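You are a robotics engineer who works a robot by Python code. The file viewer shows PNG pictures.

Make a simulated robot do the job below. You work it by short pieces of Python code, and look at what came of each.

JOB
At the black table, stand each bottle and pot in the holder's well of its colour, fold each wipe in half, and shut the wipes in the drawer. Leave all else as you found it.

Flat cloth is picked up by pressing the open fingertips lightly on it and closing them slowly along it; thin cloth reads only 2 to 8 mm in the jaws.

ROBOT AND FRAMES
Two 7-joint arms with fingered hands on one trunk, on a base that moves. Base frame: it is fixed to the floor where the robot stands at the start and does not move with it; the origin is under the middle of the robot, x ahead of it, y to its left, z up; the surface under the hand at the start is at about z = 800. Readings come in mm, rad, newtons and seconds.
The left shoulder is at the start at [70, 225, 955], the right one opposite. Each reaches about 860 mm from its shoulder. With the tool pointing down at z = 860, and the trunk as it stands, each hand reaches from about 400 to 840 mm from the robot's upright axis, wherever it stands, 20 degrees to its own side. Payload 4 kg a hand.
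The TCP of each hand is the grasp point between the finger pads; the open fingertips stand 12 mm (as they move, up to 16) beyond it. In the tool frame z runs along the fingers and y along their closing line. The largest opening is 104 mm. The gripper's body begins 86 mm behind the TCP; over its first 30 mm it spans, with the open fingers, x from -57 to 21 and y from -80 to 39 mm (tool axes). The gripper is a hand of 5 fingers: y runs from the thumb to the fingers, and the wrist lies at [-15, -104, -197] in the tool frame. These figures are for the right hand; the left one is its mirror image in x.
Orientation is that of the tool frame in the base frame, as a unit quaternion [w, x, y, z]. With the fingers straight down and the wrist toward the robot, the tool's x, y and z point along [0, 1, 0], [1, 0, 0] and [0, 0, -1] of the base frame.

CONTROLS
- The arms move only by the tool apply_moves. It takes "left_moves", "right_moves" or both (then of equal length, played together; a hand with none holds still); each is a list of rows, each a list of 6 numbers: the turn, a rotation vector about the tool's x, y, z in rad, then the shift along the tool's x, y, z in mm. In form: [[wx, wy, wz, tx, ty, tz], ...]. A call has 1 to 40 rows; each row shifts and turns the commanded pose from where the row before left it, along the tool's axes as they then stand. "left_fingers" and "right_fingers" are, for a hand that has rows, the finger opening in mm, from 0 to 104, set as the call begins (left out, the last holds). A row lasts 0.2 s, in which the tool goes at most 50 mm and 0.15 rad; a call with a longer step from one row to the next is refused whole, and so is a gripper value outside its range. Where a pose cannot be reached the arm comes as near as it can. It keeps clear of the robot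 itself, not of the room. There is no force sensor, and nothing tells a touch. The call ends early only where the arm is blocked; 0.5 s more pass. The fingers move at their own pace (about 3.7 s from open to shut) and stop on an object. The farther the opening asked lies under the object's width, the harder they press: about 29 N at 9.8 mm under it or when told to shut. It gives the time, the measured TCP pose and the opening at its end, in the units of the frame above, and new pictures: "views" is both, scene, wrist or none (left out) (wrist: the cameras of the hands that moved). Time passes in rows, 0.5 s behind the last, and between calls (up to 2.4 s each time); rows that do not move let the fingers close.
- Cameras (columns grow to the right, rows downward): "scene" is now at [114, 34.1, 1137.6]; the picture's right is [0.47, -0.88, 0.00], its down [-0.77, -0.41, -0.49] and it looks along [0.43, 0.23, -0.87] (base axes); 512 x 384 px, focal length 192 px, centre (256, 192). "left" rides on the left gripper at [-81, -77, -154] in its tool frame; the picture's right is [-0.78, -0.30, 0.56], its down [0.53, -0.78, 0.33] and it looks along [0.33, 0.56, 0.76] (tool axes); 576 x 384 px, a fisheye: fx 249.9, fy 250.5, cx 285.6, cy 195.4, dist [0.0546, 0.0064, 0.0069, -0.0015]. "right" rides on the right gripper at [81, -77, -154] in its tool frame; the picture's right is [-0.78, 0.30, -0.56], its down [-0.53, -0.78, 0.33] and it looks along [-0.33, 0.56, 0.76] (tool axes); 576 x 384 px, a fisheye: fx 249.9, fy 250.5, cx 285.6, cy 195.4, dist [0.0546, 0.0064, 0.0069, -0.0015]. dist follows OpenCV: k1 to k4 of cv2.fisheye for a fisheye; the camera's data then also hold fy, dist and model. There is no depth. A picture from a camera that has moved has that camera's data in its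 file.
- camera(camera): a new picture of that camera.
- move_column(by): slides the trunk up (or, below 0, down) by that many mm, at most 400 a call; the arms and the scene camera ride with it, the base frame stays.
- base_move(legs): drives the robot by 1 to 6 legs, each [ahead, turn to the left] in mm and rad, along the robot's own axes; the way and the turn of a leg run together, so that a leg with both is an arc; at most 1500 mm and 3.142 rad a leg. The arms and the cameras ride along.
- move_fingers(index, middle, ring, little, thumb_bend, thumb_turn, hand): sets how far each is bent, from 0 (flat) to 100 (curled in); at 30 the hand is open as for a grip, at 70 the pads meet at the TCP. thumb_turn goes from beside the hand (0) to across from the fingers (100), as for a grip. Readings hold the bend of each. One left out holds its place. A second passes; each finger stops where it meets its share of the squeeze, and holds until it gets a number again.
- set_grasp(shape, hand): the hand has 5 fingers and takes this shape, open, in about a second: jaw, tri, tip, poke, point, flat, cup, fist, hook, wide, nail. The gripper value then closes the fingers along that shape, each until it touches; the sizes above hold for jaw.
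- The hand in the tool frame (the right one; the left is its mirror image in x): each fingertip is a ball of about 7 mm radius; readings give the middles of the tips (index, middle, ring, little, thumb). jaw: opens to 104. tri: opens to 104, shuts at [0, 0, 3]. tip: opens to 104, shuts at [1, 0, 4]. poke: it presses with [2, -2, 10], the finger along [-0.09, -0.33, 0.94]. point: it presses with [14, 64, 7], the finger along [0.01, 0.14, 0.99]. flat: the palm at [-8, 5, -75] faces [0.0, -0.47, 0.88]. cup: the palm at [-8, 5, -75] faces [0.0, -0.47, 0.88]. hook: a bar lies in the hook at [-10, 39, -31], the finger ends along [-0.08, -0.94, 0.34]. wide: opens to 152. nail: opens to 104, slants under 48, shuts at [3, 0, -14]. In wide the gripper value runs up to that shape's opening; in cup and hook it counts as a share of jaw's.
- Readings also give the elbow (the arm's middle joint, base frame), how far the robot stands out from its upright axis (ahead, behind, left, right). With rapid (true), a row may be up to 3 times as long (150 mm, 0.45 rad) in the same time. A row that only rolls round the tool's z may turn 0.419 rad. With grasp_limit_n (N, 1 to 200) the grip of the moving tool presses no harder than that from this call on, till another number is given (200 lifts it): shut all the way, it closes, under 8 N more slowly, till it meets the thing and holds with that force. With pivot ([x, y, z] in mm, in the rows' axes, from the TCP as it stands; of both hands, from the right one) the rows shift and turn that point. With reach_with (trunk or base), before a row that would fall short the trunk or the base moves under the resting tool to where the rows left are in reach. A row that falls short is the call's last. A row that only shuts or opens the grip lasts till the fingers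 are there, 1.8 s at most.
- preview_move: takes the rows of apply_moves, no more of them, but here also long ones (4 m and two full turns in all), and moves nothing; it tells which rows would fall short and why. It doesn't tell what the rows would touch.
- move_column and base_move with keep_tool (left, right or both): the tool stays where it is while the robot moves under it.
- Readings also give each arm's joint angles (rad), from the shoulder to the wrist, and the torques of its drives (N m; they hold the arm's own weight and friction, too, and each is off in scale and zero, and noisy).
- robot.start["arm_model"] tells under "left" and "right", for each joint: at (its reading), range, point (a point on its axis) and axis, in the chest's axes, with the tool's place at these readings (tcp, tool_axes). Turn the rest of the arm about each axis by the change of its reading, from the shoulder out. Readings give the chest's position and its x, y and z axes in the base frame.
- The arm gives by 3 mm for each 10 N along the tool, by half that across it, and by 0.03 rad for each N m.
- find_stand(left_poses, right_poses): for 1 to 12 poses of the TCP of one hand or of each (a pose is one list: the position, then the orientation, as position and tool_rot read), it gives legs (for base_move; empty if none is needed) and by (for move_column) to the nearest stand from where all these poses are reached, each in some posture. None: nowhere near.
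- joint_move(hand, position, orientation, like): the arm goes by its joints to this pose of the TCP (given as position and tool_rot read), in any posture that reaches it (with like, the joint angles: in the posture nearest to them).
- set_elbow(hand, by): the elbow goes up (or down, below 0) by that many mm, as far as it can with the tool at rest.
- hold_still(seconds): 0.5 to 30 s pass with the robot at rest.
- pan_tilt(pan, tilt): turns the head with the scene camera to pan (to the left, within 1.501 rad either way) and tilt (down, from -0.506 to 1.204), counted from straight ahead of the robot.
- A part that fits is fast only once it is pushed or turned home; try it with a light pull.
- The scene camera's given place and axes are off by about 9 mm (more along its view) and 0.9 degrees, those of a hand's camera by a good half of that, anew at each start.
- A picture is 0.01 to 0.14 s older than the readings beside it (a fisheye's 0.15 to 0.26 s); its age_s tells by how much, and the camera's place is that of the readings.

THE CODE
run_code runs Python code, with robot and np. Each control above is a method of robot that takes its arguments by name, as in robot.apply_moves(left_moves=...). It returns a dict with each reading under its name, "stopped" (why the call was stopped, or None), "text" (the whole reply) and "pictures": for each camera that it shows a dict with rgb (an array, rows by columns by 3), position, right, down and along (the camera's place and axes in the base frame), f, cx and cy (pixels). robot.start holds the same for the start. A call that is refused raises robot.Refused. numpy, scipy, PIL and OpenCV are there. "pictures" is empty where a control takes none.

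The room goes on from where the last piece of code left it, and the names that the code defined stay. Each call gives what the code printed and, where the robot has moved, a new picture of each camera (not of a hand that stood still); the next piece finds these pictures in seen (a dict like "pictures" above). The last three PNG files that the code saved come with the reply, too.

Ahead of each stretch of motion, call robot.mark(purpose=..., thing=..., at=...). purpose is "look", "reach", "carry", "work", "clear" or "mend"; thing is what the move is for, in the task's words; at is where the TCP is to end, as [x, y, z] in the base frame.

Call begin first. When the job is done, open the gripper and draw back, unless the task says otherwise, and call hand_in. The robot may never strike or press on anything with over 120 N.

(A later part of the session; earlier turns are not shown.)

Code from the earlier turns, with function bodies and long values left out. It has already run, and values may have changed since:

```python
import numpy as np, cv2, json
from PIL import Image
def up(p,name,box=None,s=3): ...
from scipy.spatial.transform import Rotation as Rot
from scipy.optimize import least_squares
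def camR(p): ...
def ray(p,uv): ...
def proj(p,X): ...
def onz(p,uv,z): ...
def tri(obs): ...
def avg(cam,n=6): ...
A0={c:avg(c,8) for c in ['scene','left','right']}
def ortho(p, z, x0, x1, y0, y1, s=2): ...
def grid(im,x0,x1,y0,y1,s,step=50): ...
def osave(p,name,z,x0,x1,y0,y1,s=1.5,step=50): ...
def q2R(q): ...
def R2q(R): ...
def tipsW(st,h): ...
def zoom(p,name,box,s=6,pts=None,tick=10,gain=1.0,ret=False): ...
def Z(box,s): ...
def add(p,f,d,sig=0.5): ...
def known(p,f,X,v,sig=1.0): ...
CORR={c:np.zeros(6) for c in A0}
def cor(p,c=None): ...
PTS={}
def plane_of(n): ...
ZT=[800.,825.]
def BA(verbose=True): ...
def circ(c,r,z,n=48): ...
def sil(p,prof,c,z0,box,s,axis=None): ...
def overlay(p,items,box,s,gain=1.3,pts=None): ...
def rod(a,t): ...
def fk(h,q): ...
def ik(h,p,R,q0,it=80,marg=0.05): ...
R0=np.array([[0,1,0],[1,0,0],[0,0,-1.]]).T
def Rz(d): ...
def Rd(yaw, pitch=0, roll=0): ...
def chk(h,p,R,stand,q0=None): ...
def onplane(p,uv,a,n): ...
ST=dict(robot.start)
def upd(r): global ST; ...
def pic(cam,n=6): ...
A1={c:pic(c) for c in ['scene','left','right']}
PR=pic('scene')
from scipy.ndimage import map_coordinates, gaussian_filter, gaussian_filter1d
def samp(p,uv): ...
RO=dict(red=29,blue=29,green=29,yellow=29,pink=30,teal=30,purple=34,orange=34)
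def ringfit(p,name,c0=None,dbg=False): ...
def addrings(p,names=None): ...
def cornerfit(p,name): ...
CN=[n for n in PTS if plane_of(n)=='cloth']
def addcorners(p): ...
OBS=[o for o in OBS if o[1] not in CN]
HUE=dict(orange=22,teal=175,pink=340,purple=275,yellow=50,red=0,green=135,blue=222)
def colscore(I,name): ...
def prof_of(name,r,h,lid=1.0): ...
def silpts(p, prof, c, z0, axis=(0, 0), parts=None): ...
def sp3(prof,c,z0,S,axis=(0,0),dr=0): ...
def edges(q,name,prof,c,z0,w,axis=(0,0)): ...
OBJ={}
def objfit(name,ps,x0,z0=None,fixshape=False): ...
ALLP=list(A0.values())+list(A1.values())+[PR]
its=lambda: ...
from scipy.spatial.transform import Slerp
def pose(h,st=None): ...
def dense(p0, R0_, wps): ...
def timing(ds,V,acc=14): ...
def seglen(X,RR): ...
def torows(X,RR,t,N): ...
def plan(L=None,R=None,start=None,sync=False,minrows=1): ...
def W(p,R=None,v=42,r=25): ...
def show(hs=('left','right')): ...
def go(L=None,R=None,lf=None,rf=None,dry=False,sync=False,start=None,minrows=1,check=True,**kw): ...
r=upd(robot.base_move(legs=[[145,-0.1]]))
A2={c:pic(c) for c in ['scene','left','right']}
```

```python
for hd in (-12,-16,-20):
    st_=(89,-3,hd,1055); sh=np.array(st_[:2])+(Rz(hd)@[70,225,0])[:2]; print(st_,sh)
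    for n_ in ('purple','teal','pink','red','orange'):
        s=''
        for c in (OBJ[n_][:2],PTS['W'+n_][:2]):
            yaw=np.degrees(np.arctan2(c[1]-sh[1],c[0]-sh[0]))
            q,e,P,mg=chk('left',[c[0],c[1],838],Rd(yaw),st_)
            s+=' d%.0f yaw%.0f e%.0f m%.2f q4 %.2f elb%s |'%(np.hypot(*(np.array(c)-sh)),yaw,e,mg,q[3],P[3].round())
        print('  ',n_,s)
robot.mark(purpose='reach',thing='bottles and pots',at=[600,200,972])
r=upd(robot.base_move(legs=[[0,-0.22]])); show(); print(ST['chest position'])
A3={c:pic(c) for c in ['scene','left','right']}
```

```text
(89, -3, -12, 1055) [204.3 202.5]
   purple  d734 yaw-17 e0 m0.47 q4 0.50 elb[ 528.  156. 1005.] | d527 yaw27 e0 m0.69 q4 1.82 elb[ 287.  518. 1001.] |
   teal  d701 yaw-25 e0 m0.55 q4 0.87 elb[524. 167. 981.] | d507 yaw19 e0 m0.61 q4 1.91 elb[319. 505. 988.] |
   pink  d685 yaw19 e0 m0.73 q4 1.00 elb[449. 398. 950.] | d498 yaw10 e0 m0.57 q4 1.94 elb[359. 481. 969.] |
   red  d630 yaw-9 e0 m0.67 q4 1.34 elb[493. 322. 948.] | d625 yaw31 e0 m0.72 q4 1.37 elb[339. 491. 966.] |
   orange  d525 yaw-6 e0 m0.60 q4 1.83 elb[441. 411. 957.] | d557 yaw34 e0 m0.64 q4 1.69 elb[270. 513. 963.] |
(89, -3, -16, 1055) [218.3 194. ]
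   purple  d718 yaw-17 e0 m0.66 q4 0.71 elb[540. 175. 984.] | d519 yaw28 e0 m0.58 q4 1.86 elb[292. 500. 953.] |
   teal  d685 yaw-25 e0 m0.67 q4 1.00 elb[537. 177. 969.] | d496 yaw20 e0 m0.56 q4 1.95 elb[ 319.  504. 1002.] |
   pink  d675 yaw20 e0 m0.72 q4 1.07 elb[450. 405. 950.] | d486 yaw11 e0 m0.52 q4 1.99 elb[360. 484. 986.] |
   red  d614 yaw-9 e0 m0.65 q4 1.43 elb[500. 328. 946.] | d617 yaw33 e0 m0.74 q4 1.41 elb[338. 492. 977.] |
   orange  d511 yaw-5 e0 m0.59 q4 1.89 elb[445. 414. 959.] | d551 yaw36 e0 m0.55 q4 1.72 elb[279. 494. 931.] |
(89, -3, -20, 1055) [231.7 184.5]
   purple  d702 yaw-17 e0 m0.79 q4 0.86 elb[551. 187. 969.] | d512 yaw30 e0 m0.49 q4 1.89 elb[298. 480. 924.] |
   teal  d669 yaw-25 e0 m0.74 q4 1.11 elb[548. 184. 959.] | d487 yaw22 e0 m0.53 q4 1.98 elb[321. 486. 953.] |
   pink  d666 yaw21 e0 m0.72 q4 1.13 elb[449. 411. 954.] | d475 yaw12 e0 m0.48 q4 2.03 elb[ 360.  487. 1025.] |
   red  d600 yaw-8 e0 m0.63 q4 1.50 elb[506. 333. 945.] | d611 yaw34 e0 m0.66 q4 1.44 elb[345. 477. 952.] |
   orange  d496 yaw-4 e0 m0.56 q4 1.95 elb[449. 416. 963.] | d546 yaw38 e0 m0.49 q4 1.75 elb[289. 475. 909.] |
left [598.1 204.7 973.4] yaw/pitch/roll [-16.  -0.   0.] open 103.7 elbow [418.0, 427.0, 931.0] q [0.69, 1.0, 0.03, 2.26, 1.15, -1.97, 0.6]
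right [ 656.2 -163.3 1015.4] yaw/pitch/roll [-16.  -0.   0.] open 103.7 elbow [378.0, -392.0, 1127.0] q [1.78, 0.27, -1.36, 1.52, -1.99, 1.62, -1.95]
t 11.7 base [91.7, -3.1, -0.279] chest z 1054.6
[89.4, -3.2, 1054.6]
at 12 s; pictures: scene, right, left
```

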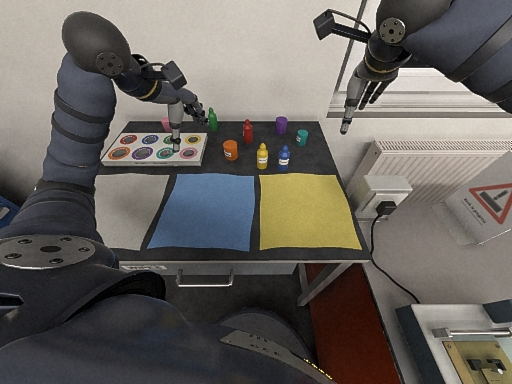

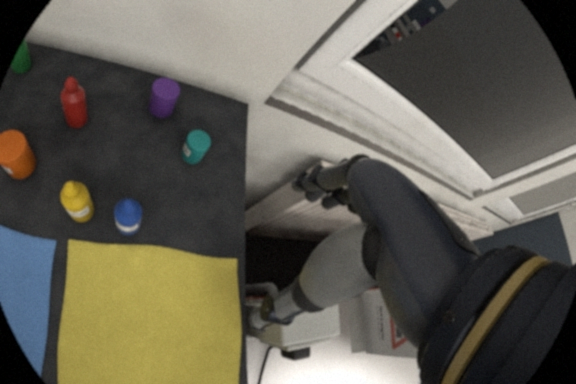

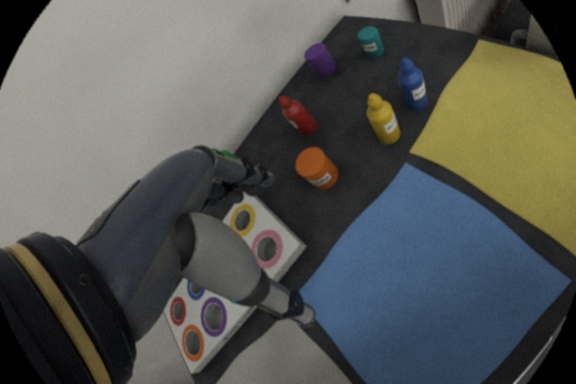

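```python
for p in list(A2.values())+list(A3.values()):
    print(p['cam'],addrings(p),addcorners(p))
BA()
ALLP+=list(A2.values())+list(A3.values())
for n in OBJ:
    x,ns,rms=objfit(n,ALLP,OBJ[n]); OBJ[n]=x; x2,_,_=objfit(n,list(A3.values()),x,fixshape=True); print(n,x,ns,round(rms,2),x2)
Image.fromarray(grid(ortho(cor(A3['left']),ZT[1],620,840,210,600,3.5),620,840,210,600,3.5,20)).save('a.png')
zoom(A3['scene'],'b.png',(90,100,330,190),6,None,tick=20,gain=1.2)
```

```text
scene {'blue': [751.3, 451.1], 'green': [761.3, 374.0], 'yellow': [770.9, 296.7], 'pink': [696.4, 286.9], 'teal': [686.0, 364.1], 'purple': [676.4, 441.8]} ['bFL', 'bFR', 'bNL', 'bNR', 'wFL', 'wFR', 'wNR', 'yFL', 'yFR', 'yNL']
left {'yellow': [771.1, 295.9], 'pink': [695.8, 286.2], 'teal': [685.6, 363.5], 'purple': [675.5, 440.4]} ['bFL', 'bFR', 'wFL', 'wFR', 'yFL']
right {'green': [759.7, 373.9], 'yellow': [769.8, 296.7], 'pink': [694.5, 286.8]} ['bFR', 'yFL']
scene {'red': [741.6, 528.5], 'blue': [751.6, 451.0], 'yellow': [771.7, 296.5], 'pink': [696.4, 286.9], 'teal': [686.1, 364.5], 'purple': [676.5, 441.5], 'orange': [666.2, 519.2]} ['bFL', 'bFR', 'bNL', 'bNR', 'wFR', 'wNR', 'yFL', 'yFR', 'yNL']
left {'red': [741.2, 525.9], 'yellow': [771.4, 294.7], 'pink': [696.3, 285.1], 'purple': [676.1, 439.5], 'orange': [666.1, 516.5]} ['bFR', 'yFL', 'yFR']
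right {} ['bFR', 'yFL']
scene [-4.7  4.  -3.9] [0.64, 0.24, -0.27] [0.8 0.9 0.5]
left [ 3.8  1.2 -0.7] [-0.31, 0.76, -0.06] [0.6 0.6 0.7]
right [ 1.7 -5.2 -3.1] [-0.27, -0.43, 0.54] [0.6 0.7 0.8]
z [799.6 827.2] [0.8 0.7] cost 54.067648399070464 357
Wblue [751.5 451.2 827.1] [1.  0.8 0.8]
Wgreen [761.4 374.  827.2] [0.9 0.7 0.8]
Worange [666.4 519.  827.2] [0.9 1.  0.8]
Wpink [696.1 286.7 827.2] [0.7 0.5 0.7]
Wpurple [676.4 441.5 827.2] [0.8 0.7 0.8]
Wred [742.1 528.8 827.2] [1.  1.  0.8]
Wteal [686.2 364.2 827.2] [0.8 0.6 0.7]
Wyellow [771.5 296.6 827.3] [0.8 0.6 0.7]
bFL [619.5 304.7 801.6] [0.8 0.6 0.9]
bFR [642.9  55.1 801.2] [0.7 0.5 0.9]
bNL [367.  282.9 800.8] [0.6 0.5 1. ]
bNR [391.1  34.3 801.2] [0.7 0.5 1. ]
hFR [816.4 257.7 827.2] [1.4 0.8 0.8]
hNR [661.9 238.4 827.2] [0.9 0.7 0.8]
hNRb [660.5 238.  806.8] [1.2 0.8 1.3]
tFL [895.4 626.5 799.6] [3.6 2.7 0.9]
tFR [1004.1 -178.1  799.7] [2.7 1.5 0.9]
wFL [579.4 575.7 801.1] [1.1 1.6 1. ]
wFR [612.2 327.7 801.1] [0.9 0.6 0.9]
wNL [327.2 544.1 801.1] [1.4 2.  1.1]
wNR [360.6 298.1 800.8] [0.6 0.6 1. ]
yFL [649.3  40.2 801. ] [0.7 0.5 0.9]
yFR [ 681.9 -208.6  801.4] [1.  0.8 0.9]
yNL [397.7  10.  801.2] [0.8 0.5 1. ]
yNR [ 429.8 -238.3  801.1] [1.5 1.3 1.1]
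[('left', 'known', [-1.9, -3.6]), ('right', 'known', [-1.6, 1.0]), ('right', 'known', [1.2, -1.5])]
orange [727.2 147.   21.5  55.1] [39, 23, 38, 37, 34, 37, 37, 38, 37, 39, 38, 36, 24] 0.39 [727.3 146.3  21.5  55.2]
teal [836.  -98.5  17.2  49. ] [36, 0, 22, 36, 0, 8, 36, 35, 13, 36, 36, 36, 35] 0.44 [835.9 -99.2  17.2  49. ]
pink [854.8 428.5  17.7  48.1] [31, 31, 0, 40, 40, 40, 0, 40, 20, 32, 26, 0, 0] 0.34 [857.  435.2  14.9  48.1]
purple [905.3 -18.6  21.3  53.1] [0, 0, 40, 18, 0, 40, 40, 40, 26, 40, 40, 40, 40] 0.34 [905.5 -19.4  21.4  53.1]
yellow [693.6  34.3  17.   91.1] [34, 0, 33, 36, 30, 30, 35, 35, 33, 30, 36, 31, 30] 0.48 [693.3  33.8  16.9  91.2]
red [826.7 102.3  16.3  90.6] [36, 0, 36, 36, 24, 36, 36, 36, 31, 34, 36, 34, 34] 0.36 [826.6 101.7  16.3  90.6]
green [888.5 251.9  15.9  87.1] [36, 31, 28, 36, 36, 36, 12, 36, 36, 34, 36, 5, 22] 0.49 [889.2 251.5  16.   87.1]
blue [694.2 -35.   16.3  90.8] [26, 0, 20, 28, 21, 28, 27, 27, 32, 27, 27, 33, 24] 0.5 [694.2 -35.8  16.3  90.9]
at 12 s; pictures: a.png, b.png
```

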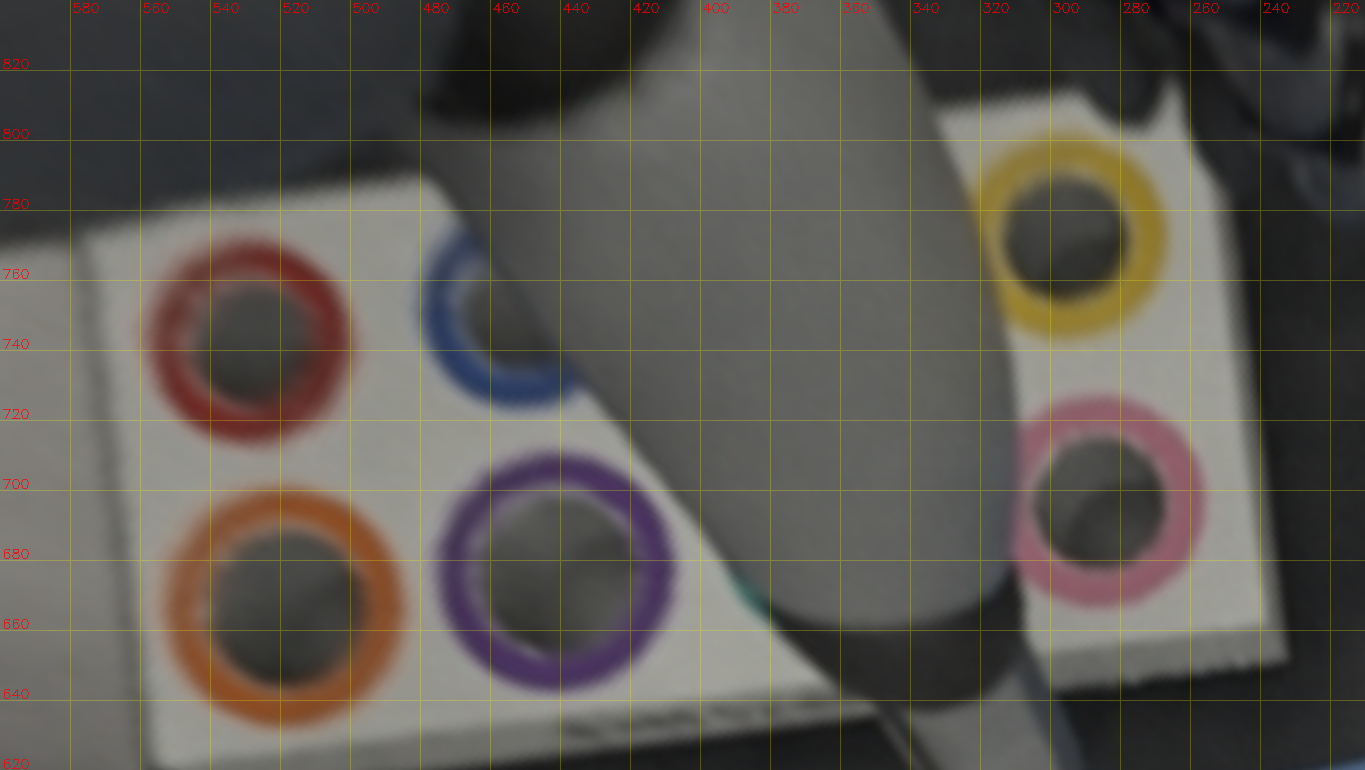

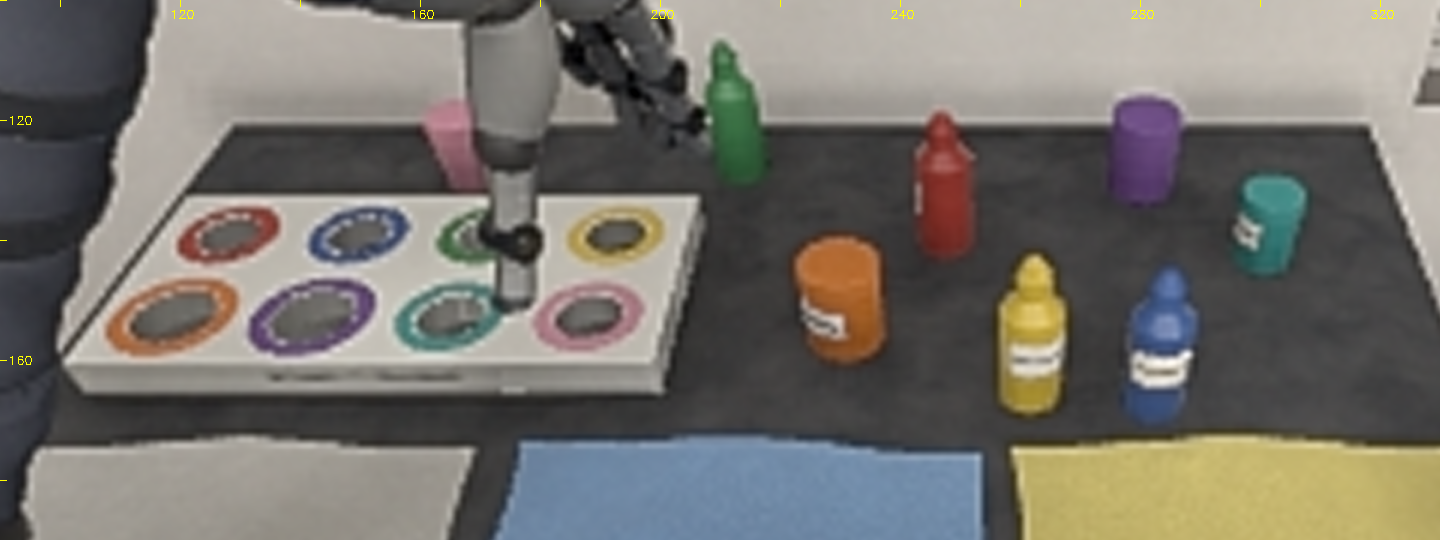

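```python
robot.mark(purpose='reach',thing='orange pot',at=[727,147,842])
r=upd(robot.set_grasp(shape='tri',hand='left')); print(ST['left_bend'],ST['left_fingertips'],ST['left_opening'])
c=OBJ['orange'][:2]
r=go(L=[W([c[0]-15,c[1]+3,935],Rd(-2)),W([c[0],c[1]-2,895],Rd(0),v=25)],R=[W([590,-260,1015],Rd(5))],lf=66)
print(ST['left_bend'],ST['left_fingertips'])
B={c_:pic(c_) for c_ in ['scene','left','right']}
print(addrings(B['left']),objfit('orange',[B['left']],OBJ['orange'],fixshape=True))
Image.fromarray(overlay(cor(B['left']),its(),(130,80,430,340),4.5,pts=proj(cor(B['left']),tipsW(ST,'left')))).save('a.png')
```

```text
[31.0, 30.0, 92.0, 92.0, 30.0, 97.0] [[-7.9, 59.1, 2.1], [9.1, 59.9, 4.1], [25.1, -8.1, -50.3], [36.4, -9.3, -55.3], [0.1, -58.9, 2.4]] 102.1
left [726.9 145.2 895.1] yaw/pitch/roll [-0.2 -0.2 -0.3] open 65.9 elbow [466.0, 380.0, 939.0] q [0.94, 0.88, -0.59, 1.89, 0.76, -1.71, 0.83]
right [ 589.2 -259.8 1014.9] yaw/pitch/roll [ 5.1 -0.2  0. ] open 103.7 elbow [294.0, -499.0, 1098.0] q [1.71, 0.69, -1.25, 1.82, -1.81, 1.47, -2.39]
t 14.7 base [91.7, -3.1, -0.279] chest z 1055.0
[45.0, 44.0, 95.0, 96.0, 45.0, 99.0] [[-7.9, 39.8, 3.6], [8.7, 40.8, 3.9], [24.9, -6.8, -54.4], [36.0, -8.0, -61.8], [-0.5, -40.7, 3.0]]
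{'pink': [696.3, 287.3], 'teal': [686.4, 364.5], 'purple': [676.5, 441.5]} (array([726.9, 148. ,  21.5,  55.1]), [37], np.float64(0.29781193843547116))
at 15 s; pictures: scene, right, left, a.png
```

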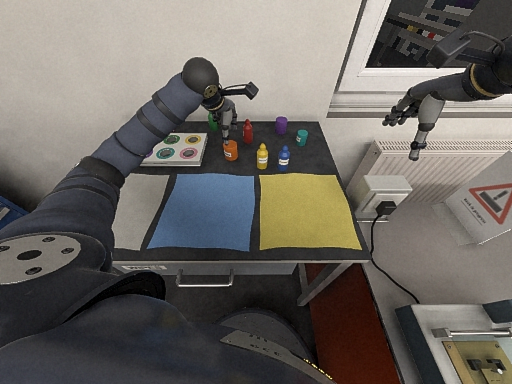

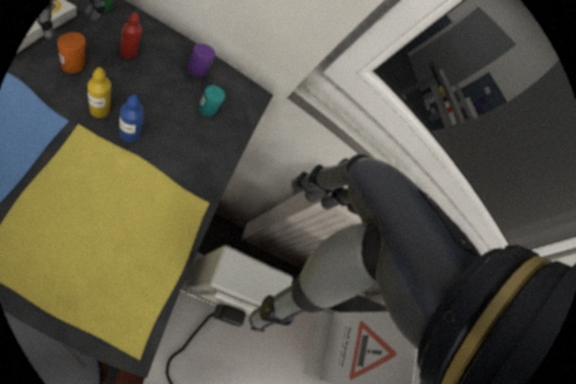

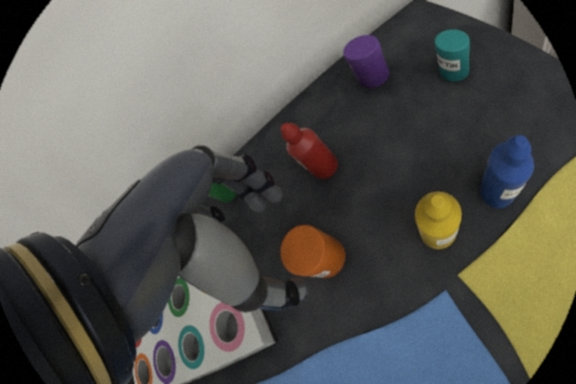

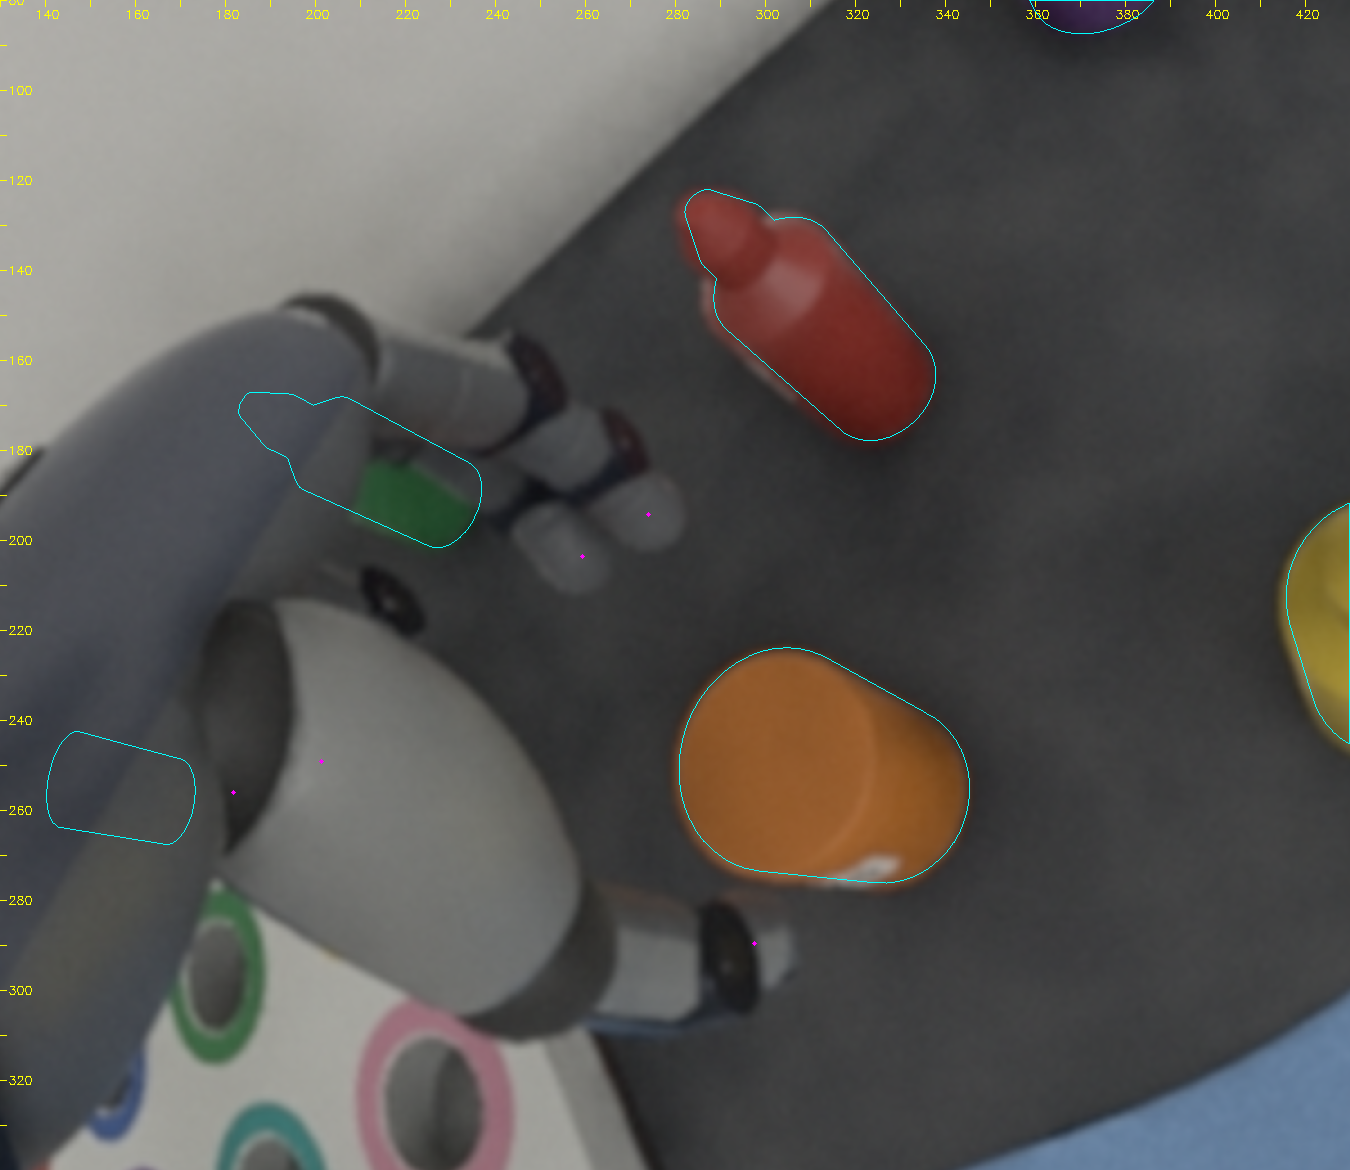

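```python
outs=[]
for p,n in ((A0['right'],'pink'),(B['left'],'pink'),(A3['left'],'pink'),(A3['left'],'orange'),(A1['right'],'teal'),(A2['right'],'yellow')):
    q=cor(p); c=PTS['W'+n]; u=proj(q,c); r_=RO[n]-11
    pts=np.vstack([proj(q,circ(c,r_,z,24)) for z in (827.2,807)])
    outs.append(zoom(q,None,(u[0]-25,u[1]-25,u[0]+25,u[1]+25),10,pts,tick=0,gain=1.0,ret=True)[:495,:495])
Image.fromarray(np.clip(np.vstack([np.hstack(outs[:3]),np.hstack(outs[3:])])*1.6,0,255).astype(np.uint8)).save('a.png')
```

```text
at 15 s; pictures: a.png
```

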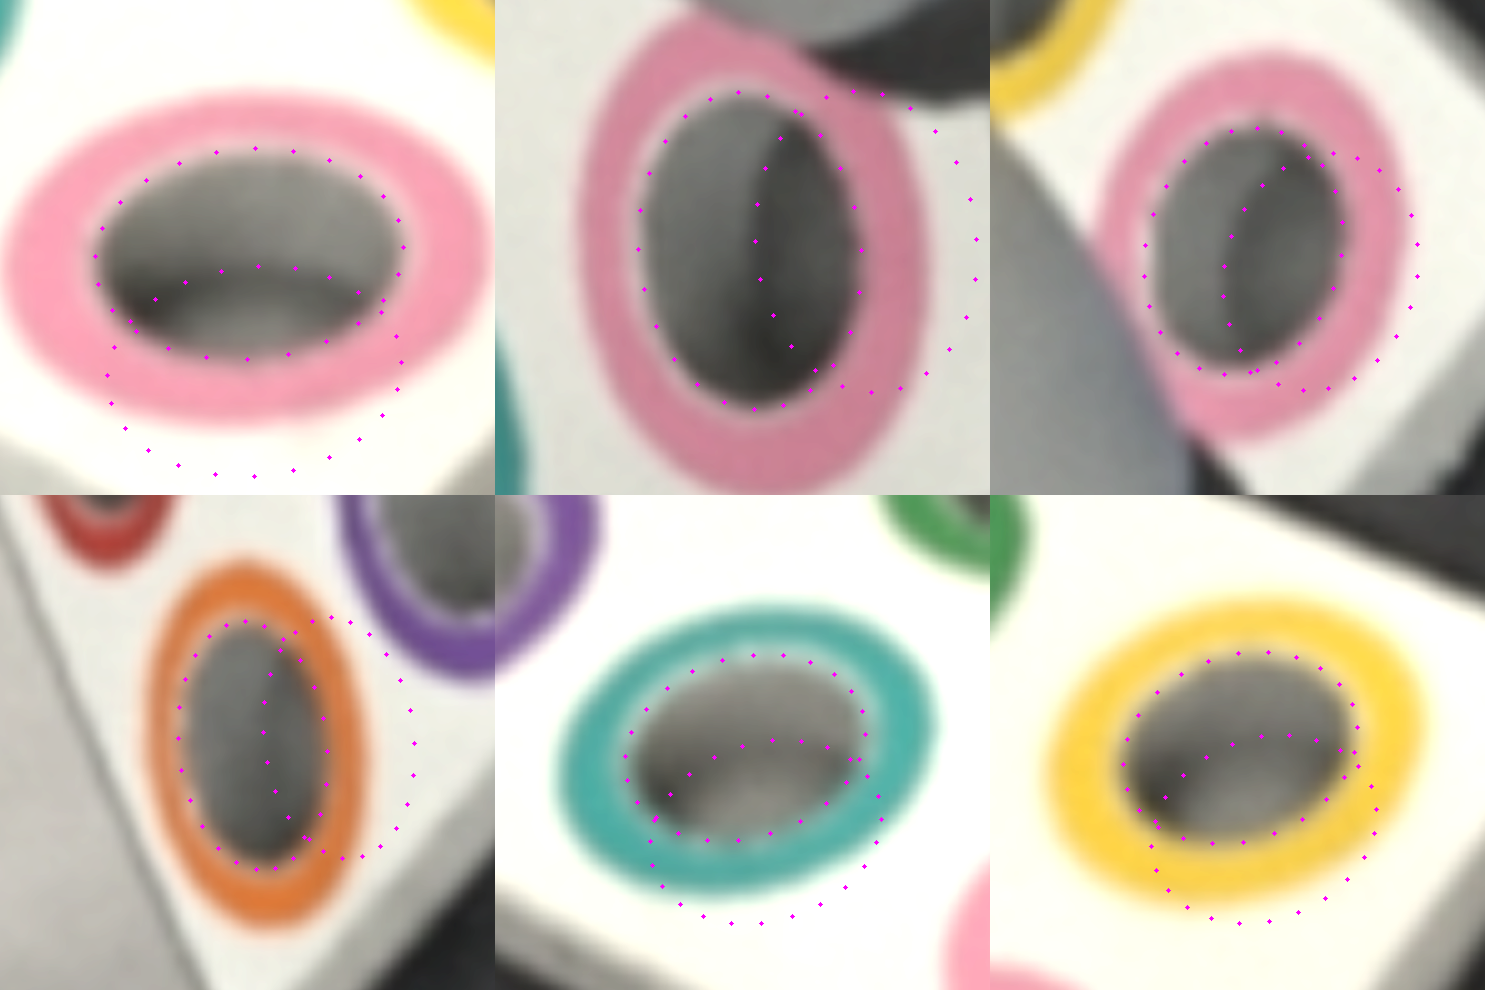

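```python
c=np.array([727.0,147.6])
robot.mark(purpose='reach',thing='orange pot',at=[c[0],c[1],842])
go(L=[W([c[0],c[1],865],Rd(0),v=25),W([c[0],c[1],842],Rd(0),v=18)])
r=upd(robot.apply_moves(left_moves=[[0]*6],left_fingers=0,grasp_limit_n=12)); show(['left']); print(ST['left_bend'],ST['left_fingertips']); print(r['text'][-200:])
B=pic('left'); G0=(pose('left'),B)
print(objfit('orange',[B],OBJ['orange'],fixshape=True))
Image.fromarray(overlay(cor(B),its(),(200,150,380,310),7,pts=proj(cor(B),tipsW(ST,'left')))).save('a.png')
```

```text
left [727.7 147.9 841.7] yaw/pitch/roll [0.4 0.1 0.2] open 65.9 elbow [448.0, 389.0, 919.0] q [0.81, 0.9, -0.61, 1.9, 0.69, -1.6, 0.87]
t 15.9 base [91.7, -3.1, -0.279] chest z 1055.0
left [727.6 147.8 842. ] yaw/pitch/roll [0.4 0.2 0.3] open 36.0 elbow [449.0, 389.0, 919.0] q [0.81, 0.9, -0.61, 1.9, 0.69, -1.6, 0.87]
t 17.8 base [91.7, -3.1, -0.279] chest z 1055.0
[56.0, 57.0, 98.0, 99.0, 55.0, 100.0] [[-8.5, 25.1, 3.8], [8.8, 23.9, 4.1], [25.2, -6.9, -60.3], [36.9, -6.4, -66.0], [-0.2, -28.0, 2.9]]
79]
stands out: [630.0, 270.0, 560.0, 490.0]
chest position: [89.4, -2.7, 1055.0]
chest axes: [[0.9613, -0.2756, -0.0002], [0.2756, 0.9613, -0.0001], [0.0002, 0.0, 1.0]]
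head pan, tilt: [0.401, 0.901]
(array([728.7, 148.3,  21.5,  55.1]), [30], np.float64(0.43936391558434534))
at 18 s; pictures: scene, left, a.png
```

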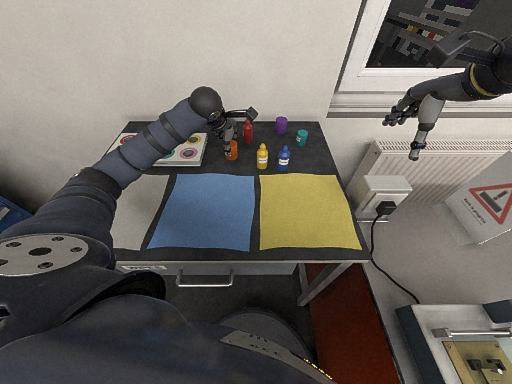

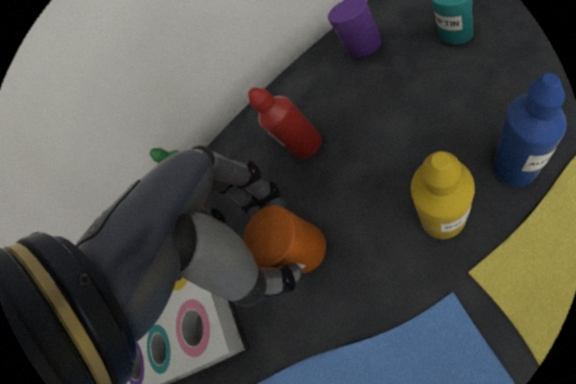

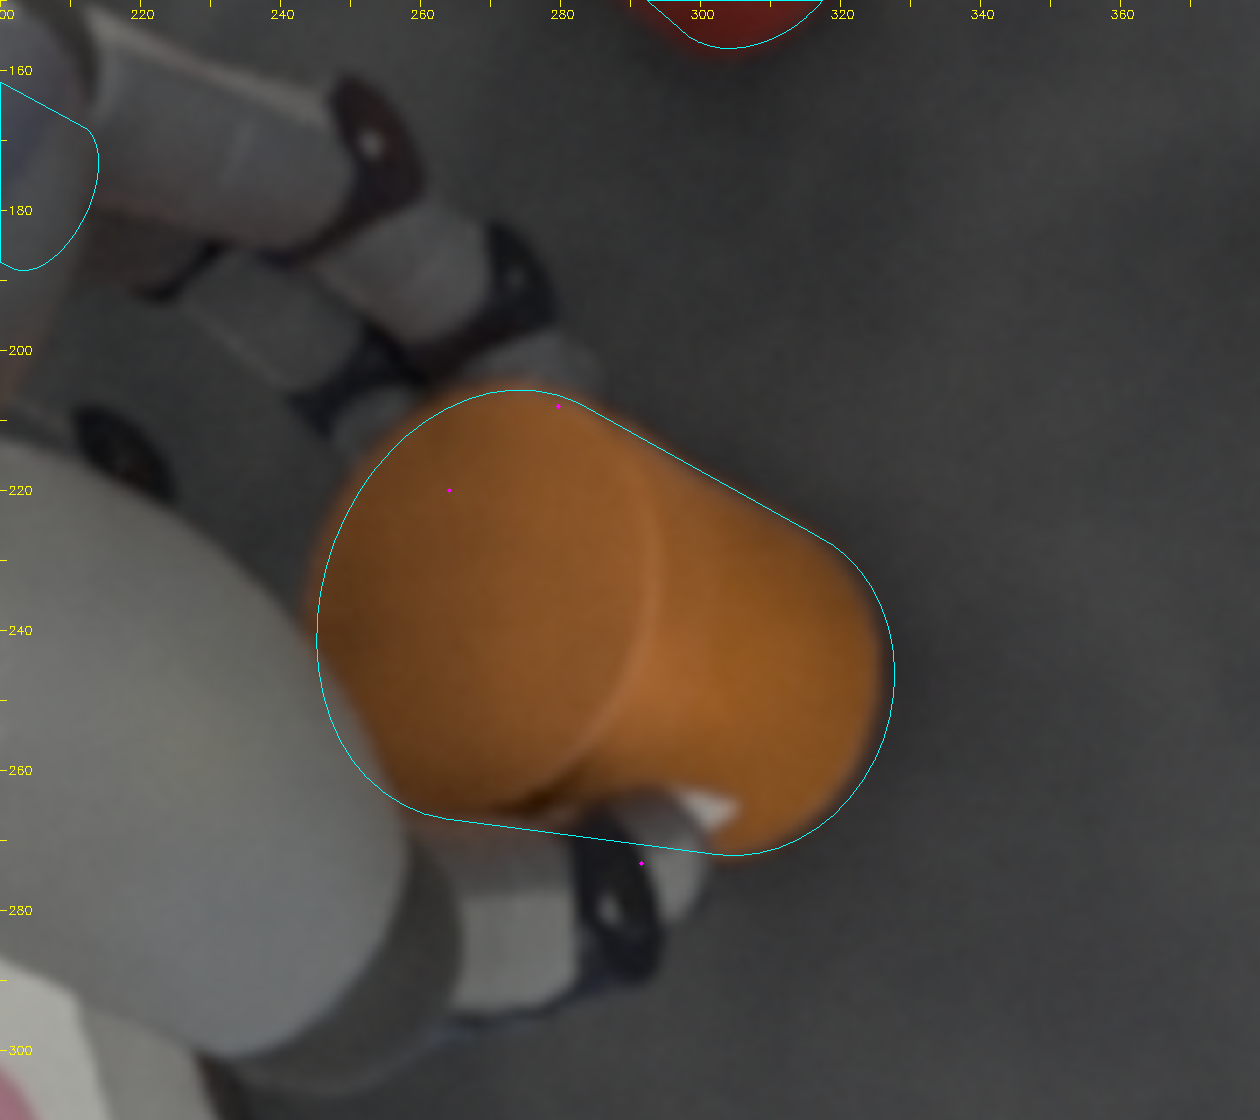

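```python
def inhand(name,ps,h='left',x0=None,freez=True,tiltsig=0.03):
    # bottom centre and lean of the held thing in the base frame, from outlines
    r,hh=OBJ[name][2:4]; qs=[cor(p) for p in ps]
    x=np.r_[x0,0,0,0,0].astype(float)   # x,y,z0,ax,ay,dr,dh
    for w in (4,2.5,2):
        E=[edges(q,name,prof_of(name,r+x[5],hh+x[6]),x[:2],x[2],w,x[3:5]) for q in qs]
        def res(x):
            o=[]
            for q,e in zip(qs,E):
                if len(e)<4: continue
                U=proj(q,sp3(prof_of(name,r+x[5],hh+x[6]),x[:2],x[2],[k[0] for k in e],x[3:5]))
                o+=list(((U-np.array([k[1] for k in e]))*np.array([k[2] for k in e])).sum(1)/0.5)
            o+=[(x[2]-x0[2])/(1.0 if freez else 0.05),x[3]/tiltsig,x[4]/tiltsig,x[5]/0.5,x[6]/1.5]
            return np.array(o)
        s=least_squares(res,x,loss='soft_l1',f_scale=1); x=s.x
    return x,[len(e) for e in E],np.sqrt(np.mean(s.fun**2))
def totool(X,h='left'):
    p,Rm=pose(h); return (np.array(X)-p)@Rm
x,ns,rms=inhand('orange',[B],x0=[728,148,ZT[0]]); print(np.round(x,2).tolist(),ns,rms,totool(x[:3]))
w=PTS['Worange']; p0,_=pose('left'); GZ=p0[2]-ZT[0]
robot.mark(purpose='carry',thing='orange pot',at=[w[0],w[1],807+GZ])
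go(L=[W([p0[0],p0[1],905],Rd(0),v=30,r=35),W([w[0],w[1],905],Rd(25),r=30),W([w[0],w[1],827.2+GZ+8],Rd(25),v=20)])
print(ST['left_fingertips'])
B=pic('left'); Bs=pic('scene')
def hovermeas(name,B,GZ,name_png='a.png',others=()):
    p,Rm=pose('left'); b=p+Rm@[0,0,GZ]
    x,ns,rms=inhand(name,[B],x0=b,freez=False); print('held bottom',np.round(x,2).tolist(),ns,round(rms,2),'tool',totool(x[:3]))
    if others:
        x2,ns,rms=inhand(name,[B]+list(others),x0=b); print('held (all cams)',np.round(x2,2).tolist(),ns,round(rms,2))
    for n in RO:
        f_=ringfit(B,n)
        if f_: print('  ring',n,'off',f_['c']-PTS['W'+n][:2],'r%.1f n%d rms%.2f cov%.2f'%(f_['r'],f_['n'],f_['rms'],f_['cover']))
    w=PTS['W'+name]; print('well',w,'bottom-well',x[:2]-w[:2])
    q=cor(B); pts=np.vstack([proj(q,circ(w,RO[name]-11,w[2],40)),proj(q,circ(w,RO[name],w[2],40))])
    Image.fromarray(overlay(q,[(prof_of(name,OBJ[name][2]+x[5],OBJ[name][3]+x[6]),x[:2],x[2],x[3:5])],(215,160,385,310),7,pts=pts,gain=1.4)).save(name_png)
    return x
x=hovermeas('orange',B,GZ,others=[Bs])
```

```text
[728.55, 148.88, 799.61, 0.01, -0.01, 0.14, -0.81] [30] 0.6690833627414116 [ 0.8  0.8 42.4]
left [667.  519.1 877.2] yaw/pitch/roll [24.7 -0.1 -0.1] open 34.9 elbow [265.0, 507.0, 1151.0] q [0.53, 1.94, -0.81, 1.68, 1.4, -0.79, 0.8]
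t 21.1 base [91.7, -3.1, -0.279] chest z 1054.3
[[-9.1, 24.3, 3.9], [8.8, 23.9, 4.1], [25.2, -4.1, -65.9], [36.9, -5.6, -70.4], [-1.4, -28.1, 3.3]]
held bottom [667.14, 518.68, 834.85, 0.01, 0.0, -0.24, -0.21] [24] 0.65 tool [-0.4  0.  42.4]
held (all cams) [667.21, 518.45, 834.97, 0.01, 0.0, -0.28, 0.1] [25, 11] 0.6
  ring red off [-1.5  0.4] r29.2 n62 rms0.09 cov0.38
  ring blue off [-0.9  0.2] r29.3 n90 rms0.06 cov0.00
  ring green off [-0.9 -0.5] r29.3 n90 rms0.07 cov0.00
  ring yellow off [-0.9 -1.1] r29.4 n90 rms0.06 cov0.00
  ring pink off [-1.5 -1.1] r30.4 n42 rms0.05 cov0.68
  ring teal off [-1.6 -0.6] r30.4 n90 rms0.05 cov0.00
  ring purple off [-1.8  0.1] r34.4 n90 rms0.07 cov0.00
  ring orange off [-1.7  0.5] r34.4 n47 rms0.06 cov0.61
well [666.4 519.  827.2] bottom-well [ 0.7 -0.3]
at 21 s; pictures: scene, left, a.png
```

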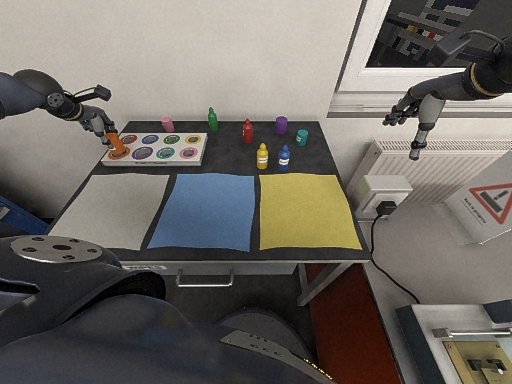

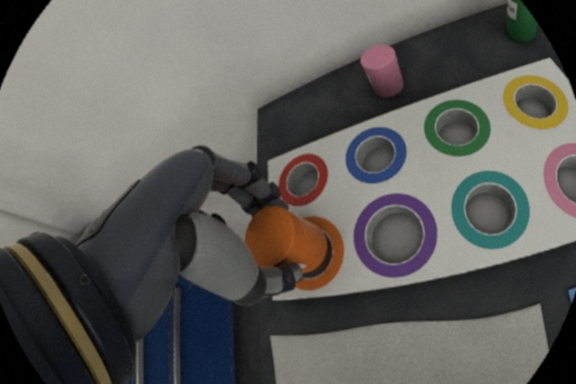

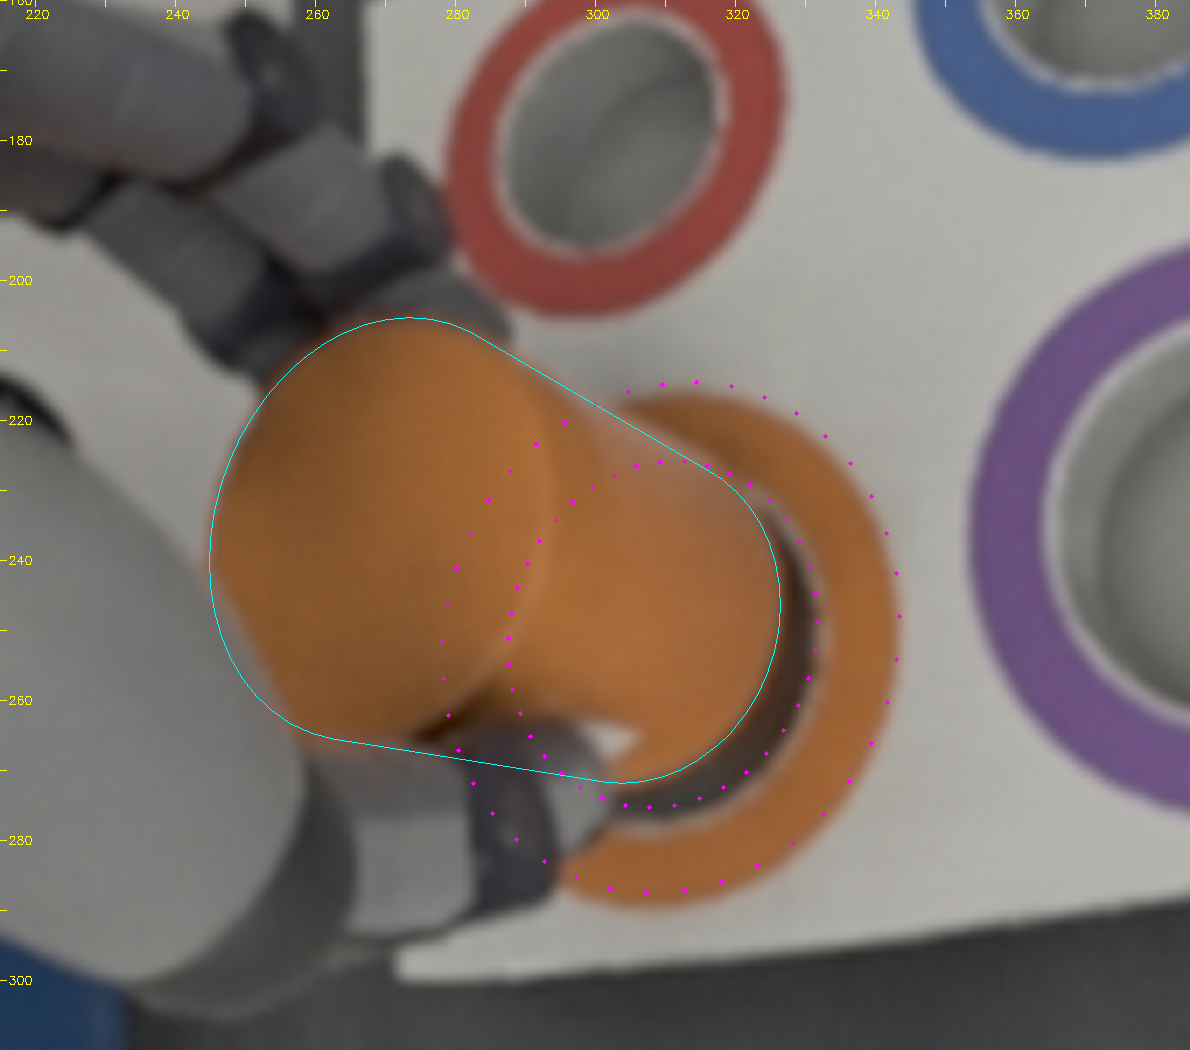

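```python
addrings(B); BA(False); print(CORR['left'][:3],np.degrees(CORR['left'][3:]).round(2).tolist(),ZT)
def localwell(B,name):
    q=cor(B); F={}
    for n in RO:
        u=proj(q,PTS['W'+n])
        if not(0<u[0]<576 and 0<u[1]<384): continue
        f_=ringfit(B,n)
        if f_ and f_['rms']<0.35 and f_['cover']<0.75 and abs(f_['r']-RO[n])<1: F[n]=f_
    w=PTS['W'+name]
    def Xf(x,n): return w+Rz(x[3])@(PTS['W'+n]-w)+x[:3]
    def res(x):
        o=[]
        for n,f_ in F.items(): o+=list((proj(q,Xf(x,n))-f_['uv'])/(0.15*(1+2*f_['cover'])*(1+np.linalg.norm(PTS['W'+n]-w)/100)))
        return np.r_[o,x[:2]/2,x[2]/0.8,x[3]/0.4]
    s=least_squares(res,np.zeros(4)); 
    return w+s.x[:3],s.x,list(F)
def align(name,B,GZ,png='a.png'):
    p,Rm=pose('left'); b=p+Rm@[0,0,GZ]
    x,ns,rms=inhand(name,[B],x0=b,freez=False)
    w,s,F=localwell(B,name); d=w[:2]-x[:2]
    print('held',np.round(x,2).tolist(),ns,round(rms,2),'tool',totool(x[:3])); print('well local',w,np.round(s,2).tolist(),F,'MOVE',d)
    q=cor(B); pts=np.vstack([proj(q,circ(w,RO[name]-11,w[2],40)),proj(q,circ(w,RO[name],w[2],40))])
    if png: Image.fromarray(overlay(q,[(prof_of(name,OBJ[name][2]+x[5],OBJ[name][3]+x[6]),x[:2],x[2],x[3:5])],(215,170,365,305),6,pts=pts,gain=1.4)).save(png)
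    return d,w,x
d,w,x=align('orange',B,GZ,None)
p0,R_=pose('left'); t=p0[:2]+d
go(L=[W([t[0],t[1],p0[2]-3],R_,v=6,r=2),W([t[0],t[1],807.3+GZ],R_,v=7)])
print(ST['left_fingertips'],ST['left_joint torques'])
B=pic('left'); d,w,x=align('orange',B,GZ)
```

```text
[ 4.9  0.2 -1.2] [-0.4, 0.66, -0.09] [np.float64(800.0449078826512), np.float64(828.0278526082361)]
held [667.65, 517.83, 834.85, 0.01, 0.0, -0.22, -0.19] [24] 0.63 tool [-1.4  0.1 42.4]
well local [665.1 517.9 828.5] [-0.45, -0.07, 0.49, 0.05] ['red', 'blue', 'green', 'yellow', 'teal', 'purple', 'orange'] MOVE [-2.5  0.1]
left [665.4 519.9 850. ] yaw/pitch/roll [24.7 -0.1 -0.1] open 34.9 elbow [270.0, 508.0, 1145.0] q [0.52, 1.92, -0.86, 1.69, 1.35, -0.73, 0.85]
t 22.4 base [91.7, -3.1, -0.279] chest z 1054.3
[[-9.1, 24.3, 3.9], [8.8, 23.9, 4.1], [25.2, -4.1, -65.9], [36.9, -5.6, -70.4], [-1.4, -28.1, 3.3]] [4.16, 12.73, 7.1, -2.62, -0.56, 0.62, 0.09]
held [667.45, 518.62, 807.65, -0.01, 0.0, -0.18, -0.26] [14] 0.67 tool [-2.   1.4 42.4]
well local [665.6 518.1 825.3] [0.06, 0.17, -2.76, 0.13] ['red', 'blue', 'green', 'yellow', 'teal', 'purple', 'orange'] MOVE [-1.8 -0.5]
at 22 s; pictures: scene, left, a.png
```

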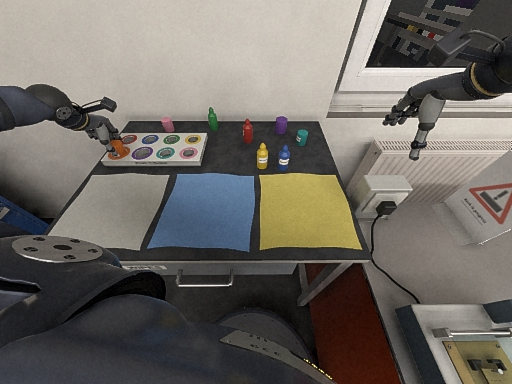

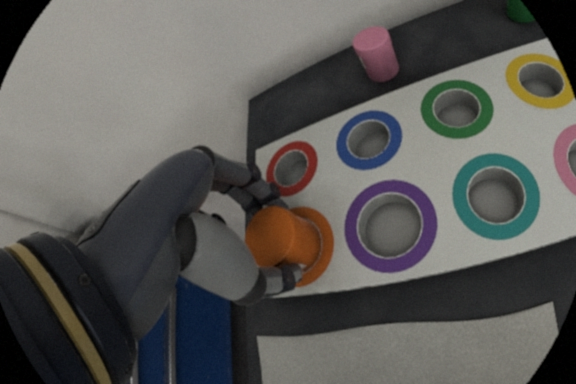

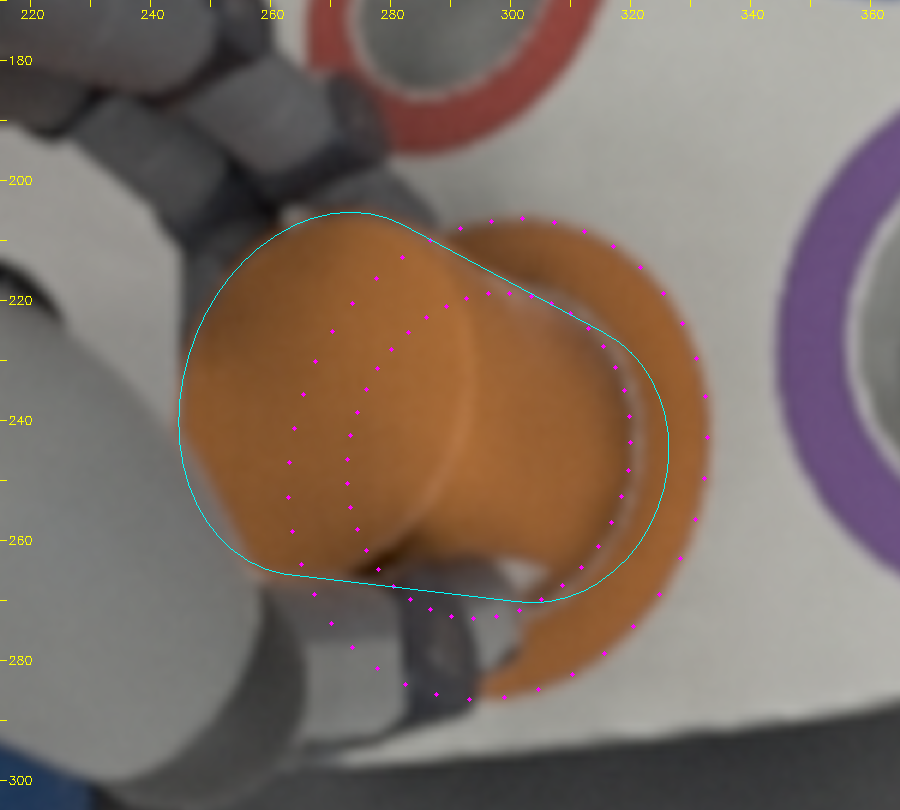

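```python
r=robot.camera(camera='left'); print(r['text']); print(r['pictures']['left']['age_s'],B['age_s'],B['position'],r['pictures']['left']['position'])
B2=pic('left'); d,w,x=align('orange',B2,GZ,None); print(np.abs(B2['rgb']-B['rgb']).mean())
```

```text
taken
0.225 0.225 [ 630.5  414.4 1004.2] [ 630.5  414.4 1004.2]
held [669.2, 518.59, 807.65, -0.04, 0.0, -0.14, -0.21] [14] 0.78 tool [-2.7  3.  42.3]
well local [665.6 518.1 825.3] [0.05, 0.17, -2.75, 0.13] ['red', 'blue', 'green', 'yellow', 'teal', 'purple', 'orange'] MOVE [-3.6 -0.4]
3.5896232196823563
at 22 s; pictures: none, as the robot has not moved
```

```python
import datetime; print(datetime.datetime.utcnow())
stale=OBS[-1][0]; OBS=[o for o in OBS if o[0] is not stale]
r=upd(robot.hold_still(seconds=0.5)); show(['left'])
B=pic('left'); print(addrings(B)); BA(False); print(CORR['left'][:3],np.degrees(CORR['left'][3:]).round(2).tolist(),ZT)
d,w,x=align('orange',B,GZ)
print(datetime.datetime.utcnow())
```

```text
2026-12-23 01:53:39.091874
left [665.3 519.8 849.9] yaw/pitch/roll [24.7 -0.   0. ] open 34.9 elbow [270.0, 508.0, 1145.0] q [0.52, 1.92, -0.86, 1.69, 1.35, -0.73, 0.85]
t 22.9 base [91.7, -3.1, -0.279] chest z 1054.3
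{'red': [740.9, 527.7], 'blue': [750.9, 450.5], 'green': [760.9, 373.1], 'yellow': [771.1, 295.7], 'teal': [685.6, 363.2], 'purple': [675.5, 440.7]}
[ 4.6  0.4 -1.1] [-0.39, 0.69, -0.09] [np.float64(799.9714367005848), np.float64(827.780949615051)]
held [665.58, 519.14, 807.55, 0.02, -0.0, -0.13, -0.16] [13] 0.68 tool [-0.7 -0.  42.4]
well local [665.3 518.3 828.2] [-0.34, -0.06, 0.38, 0.04] ['red', 'blue', 'green', 'yellow', 'teal', 'purple', 'orange'] MOVE [-0.2 -0.9]
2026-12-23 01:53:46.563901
at 23 s; pictures: scene, a.png
```

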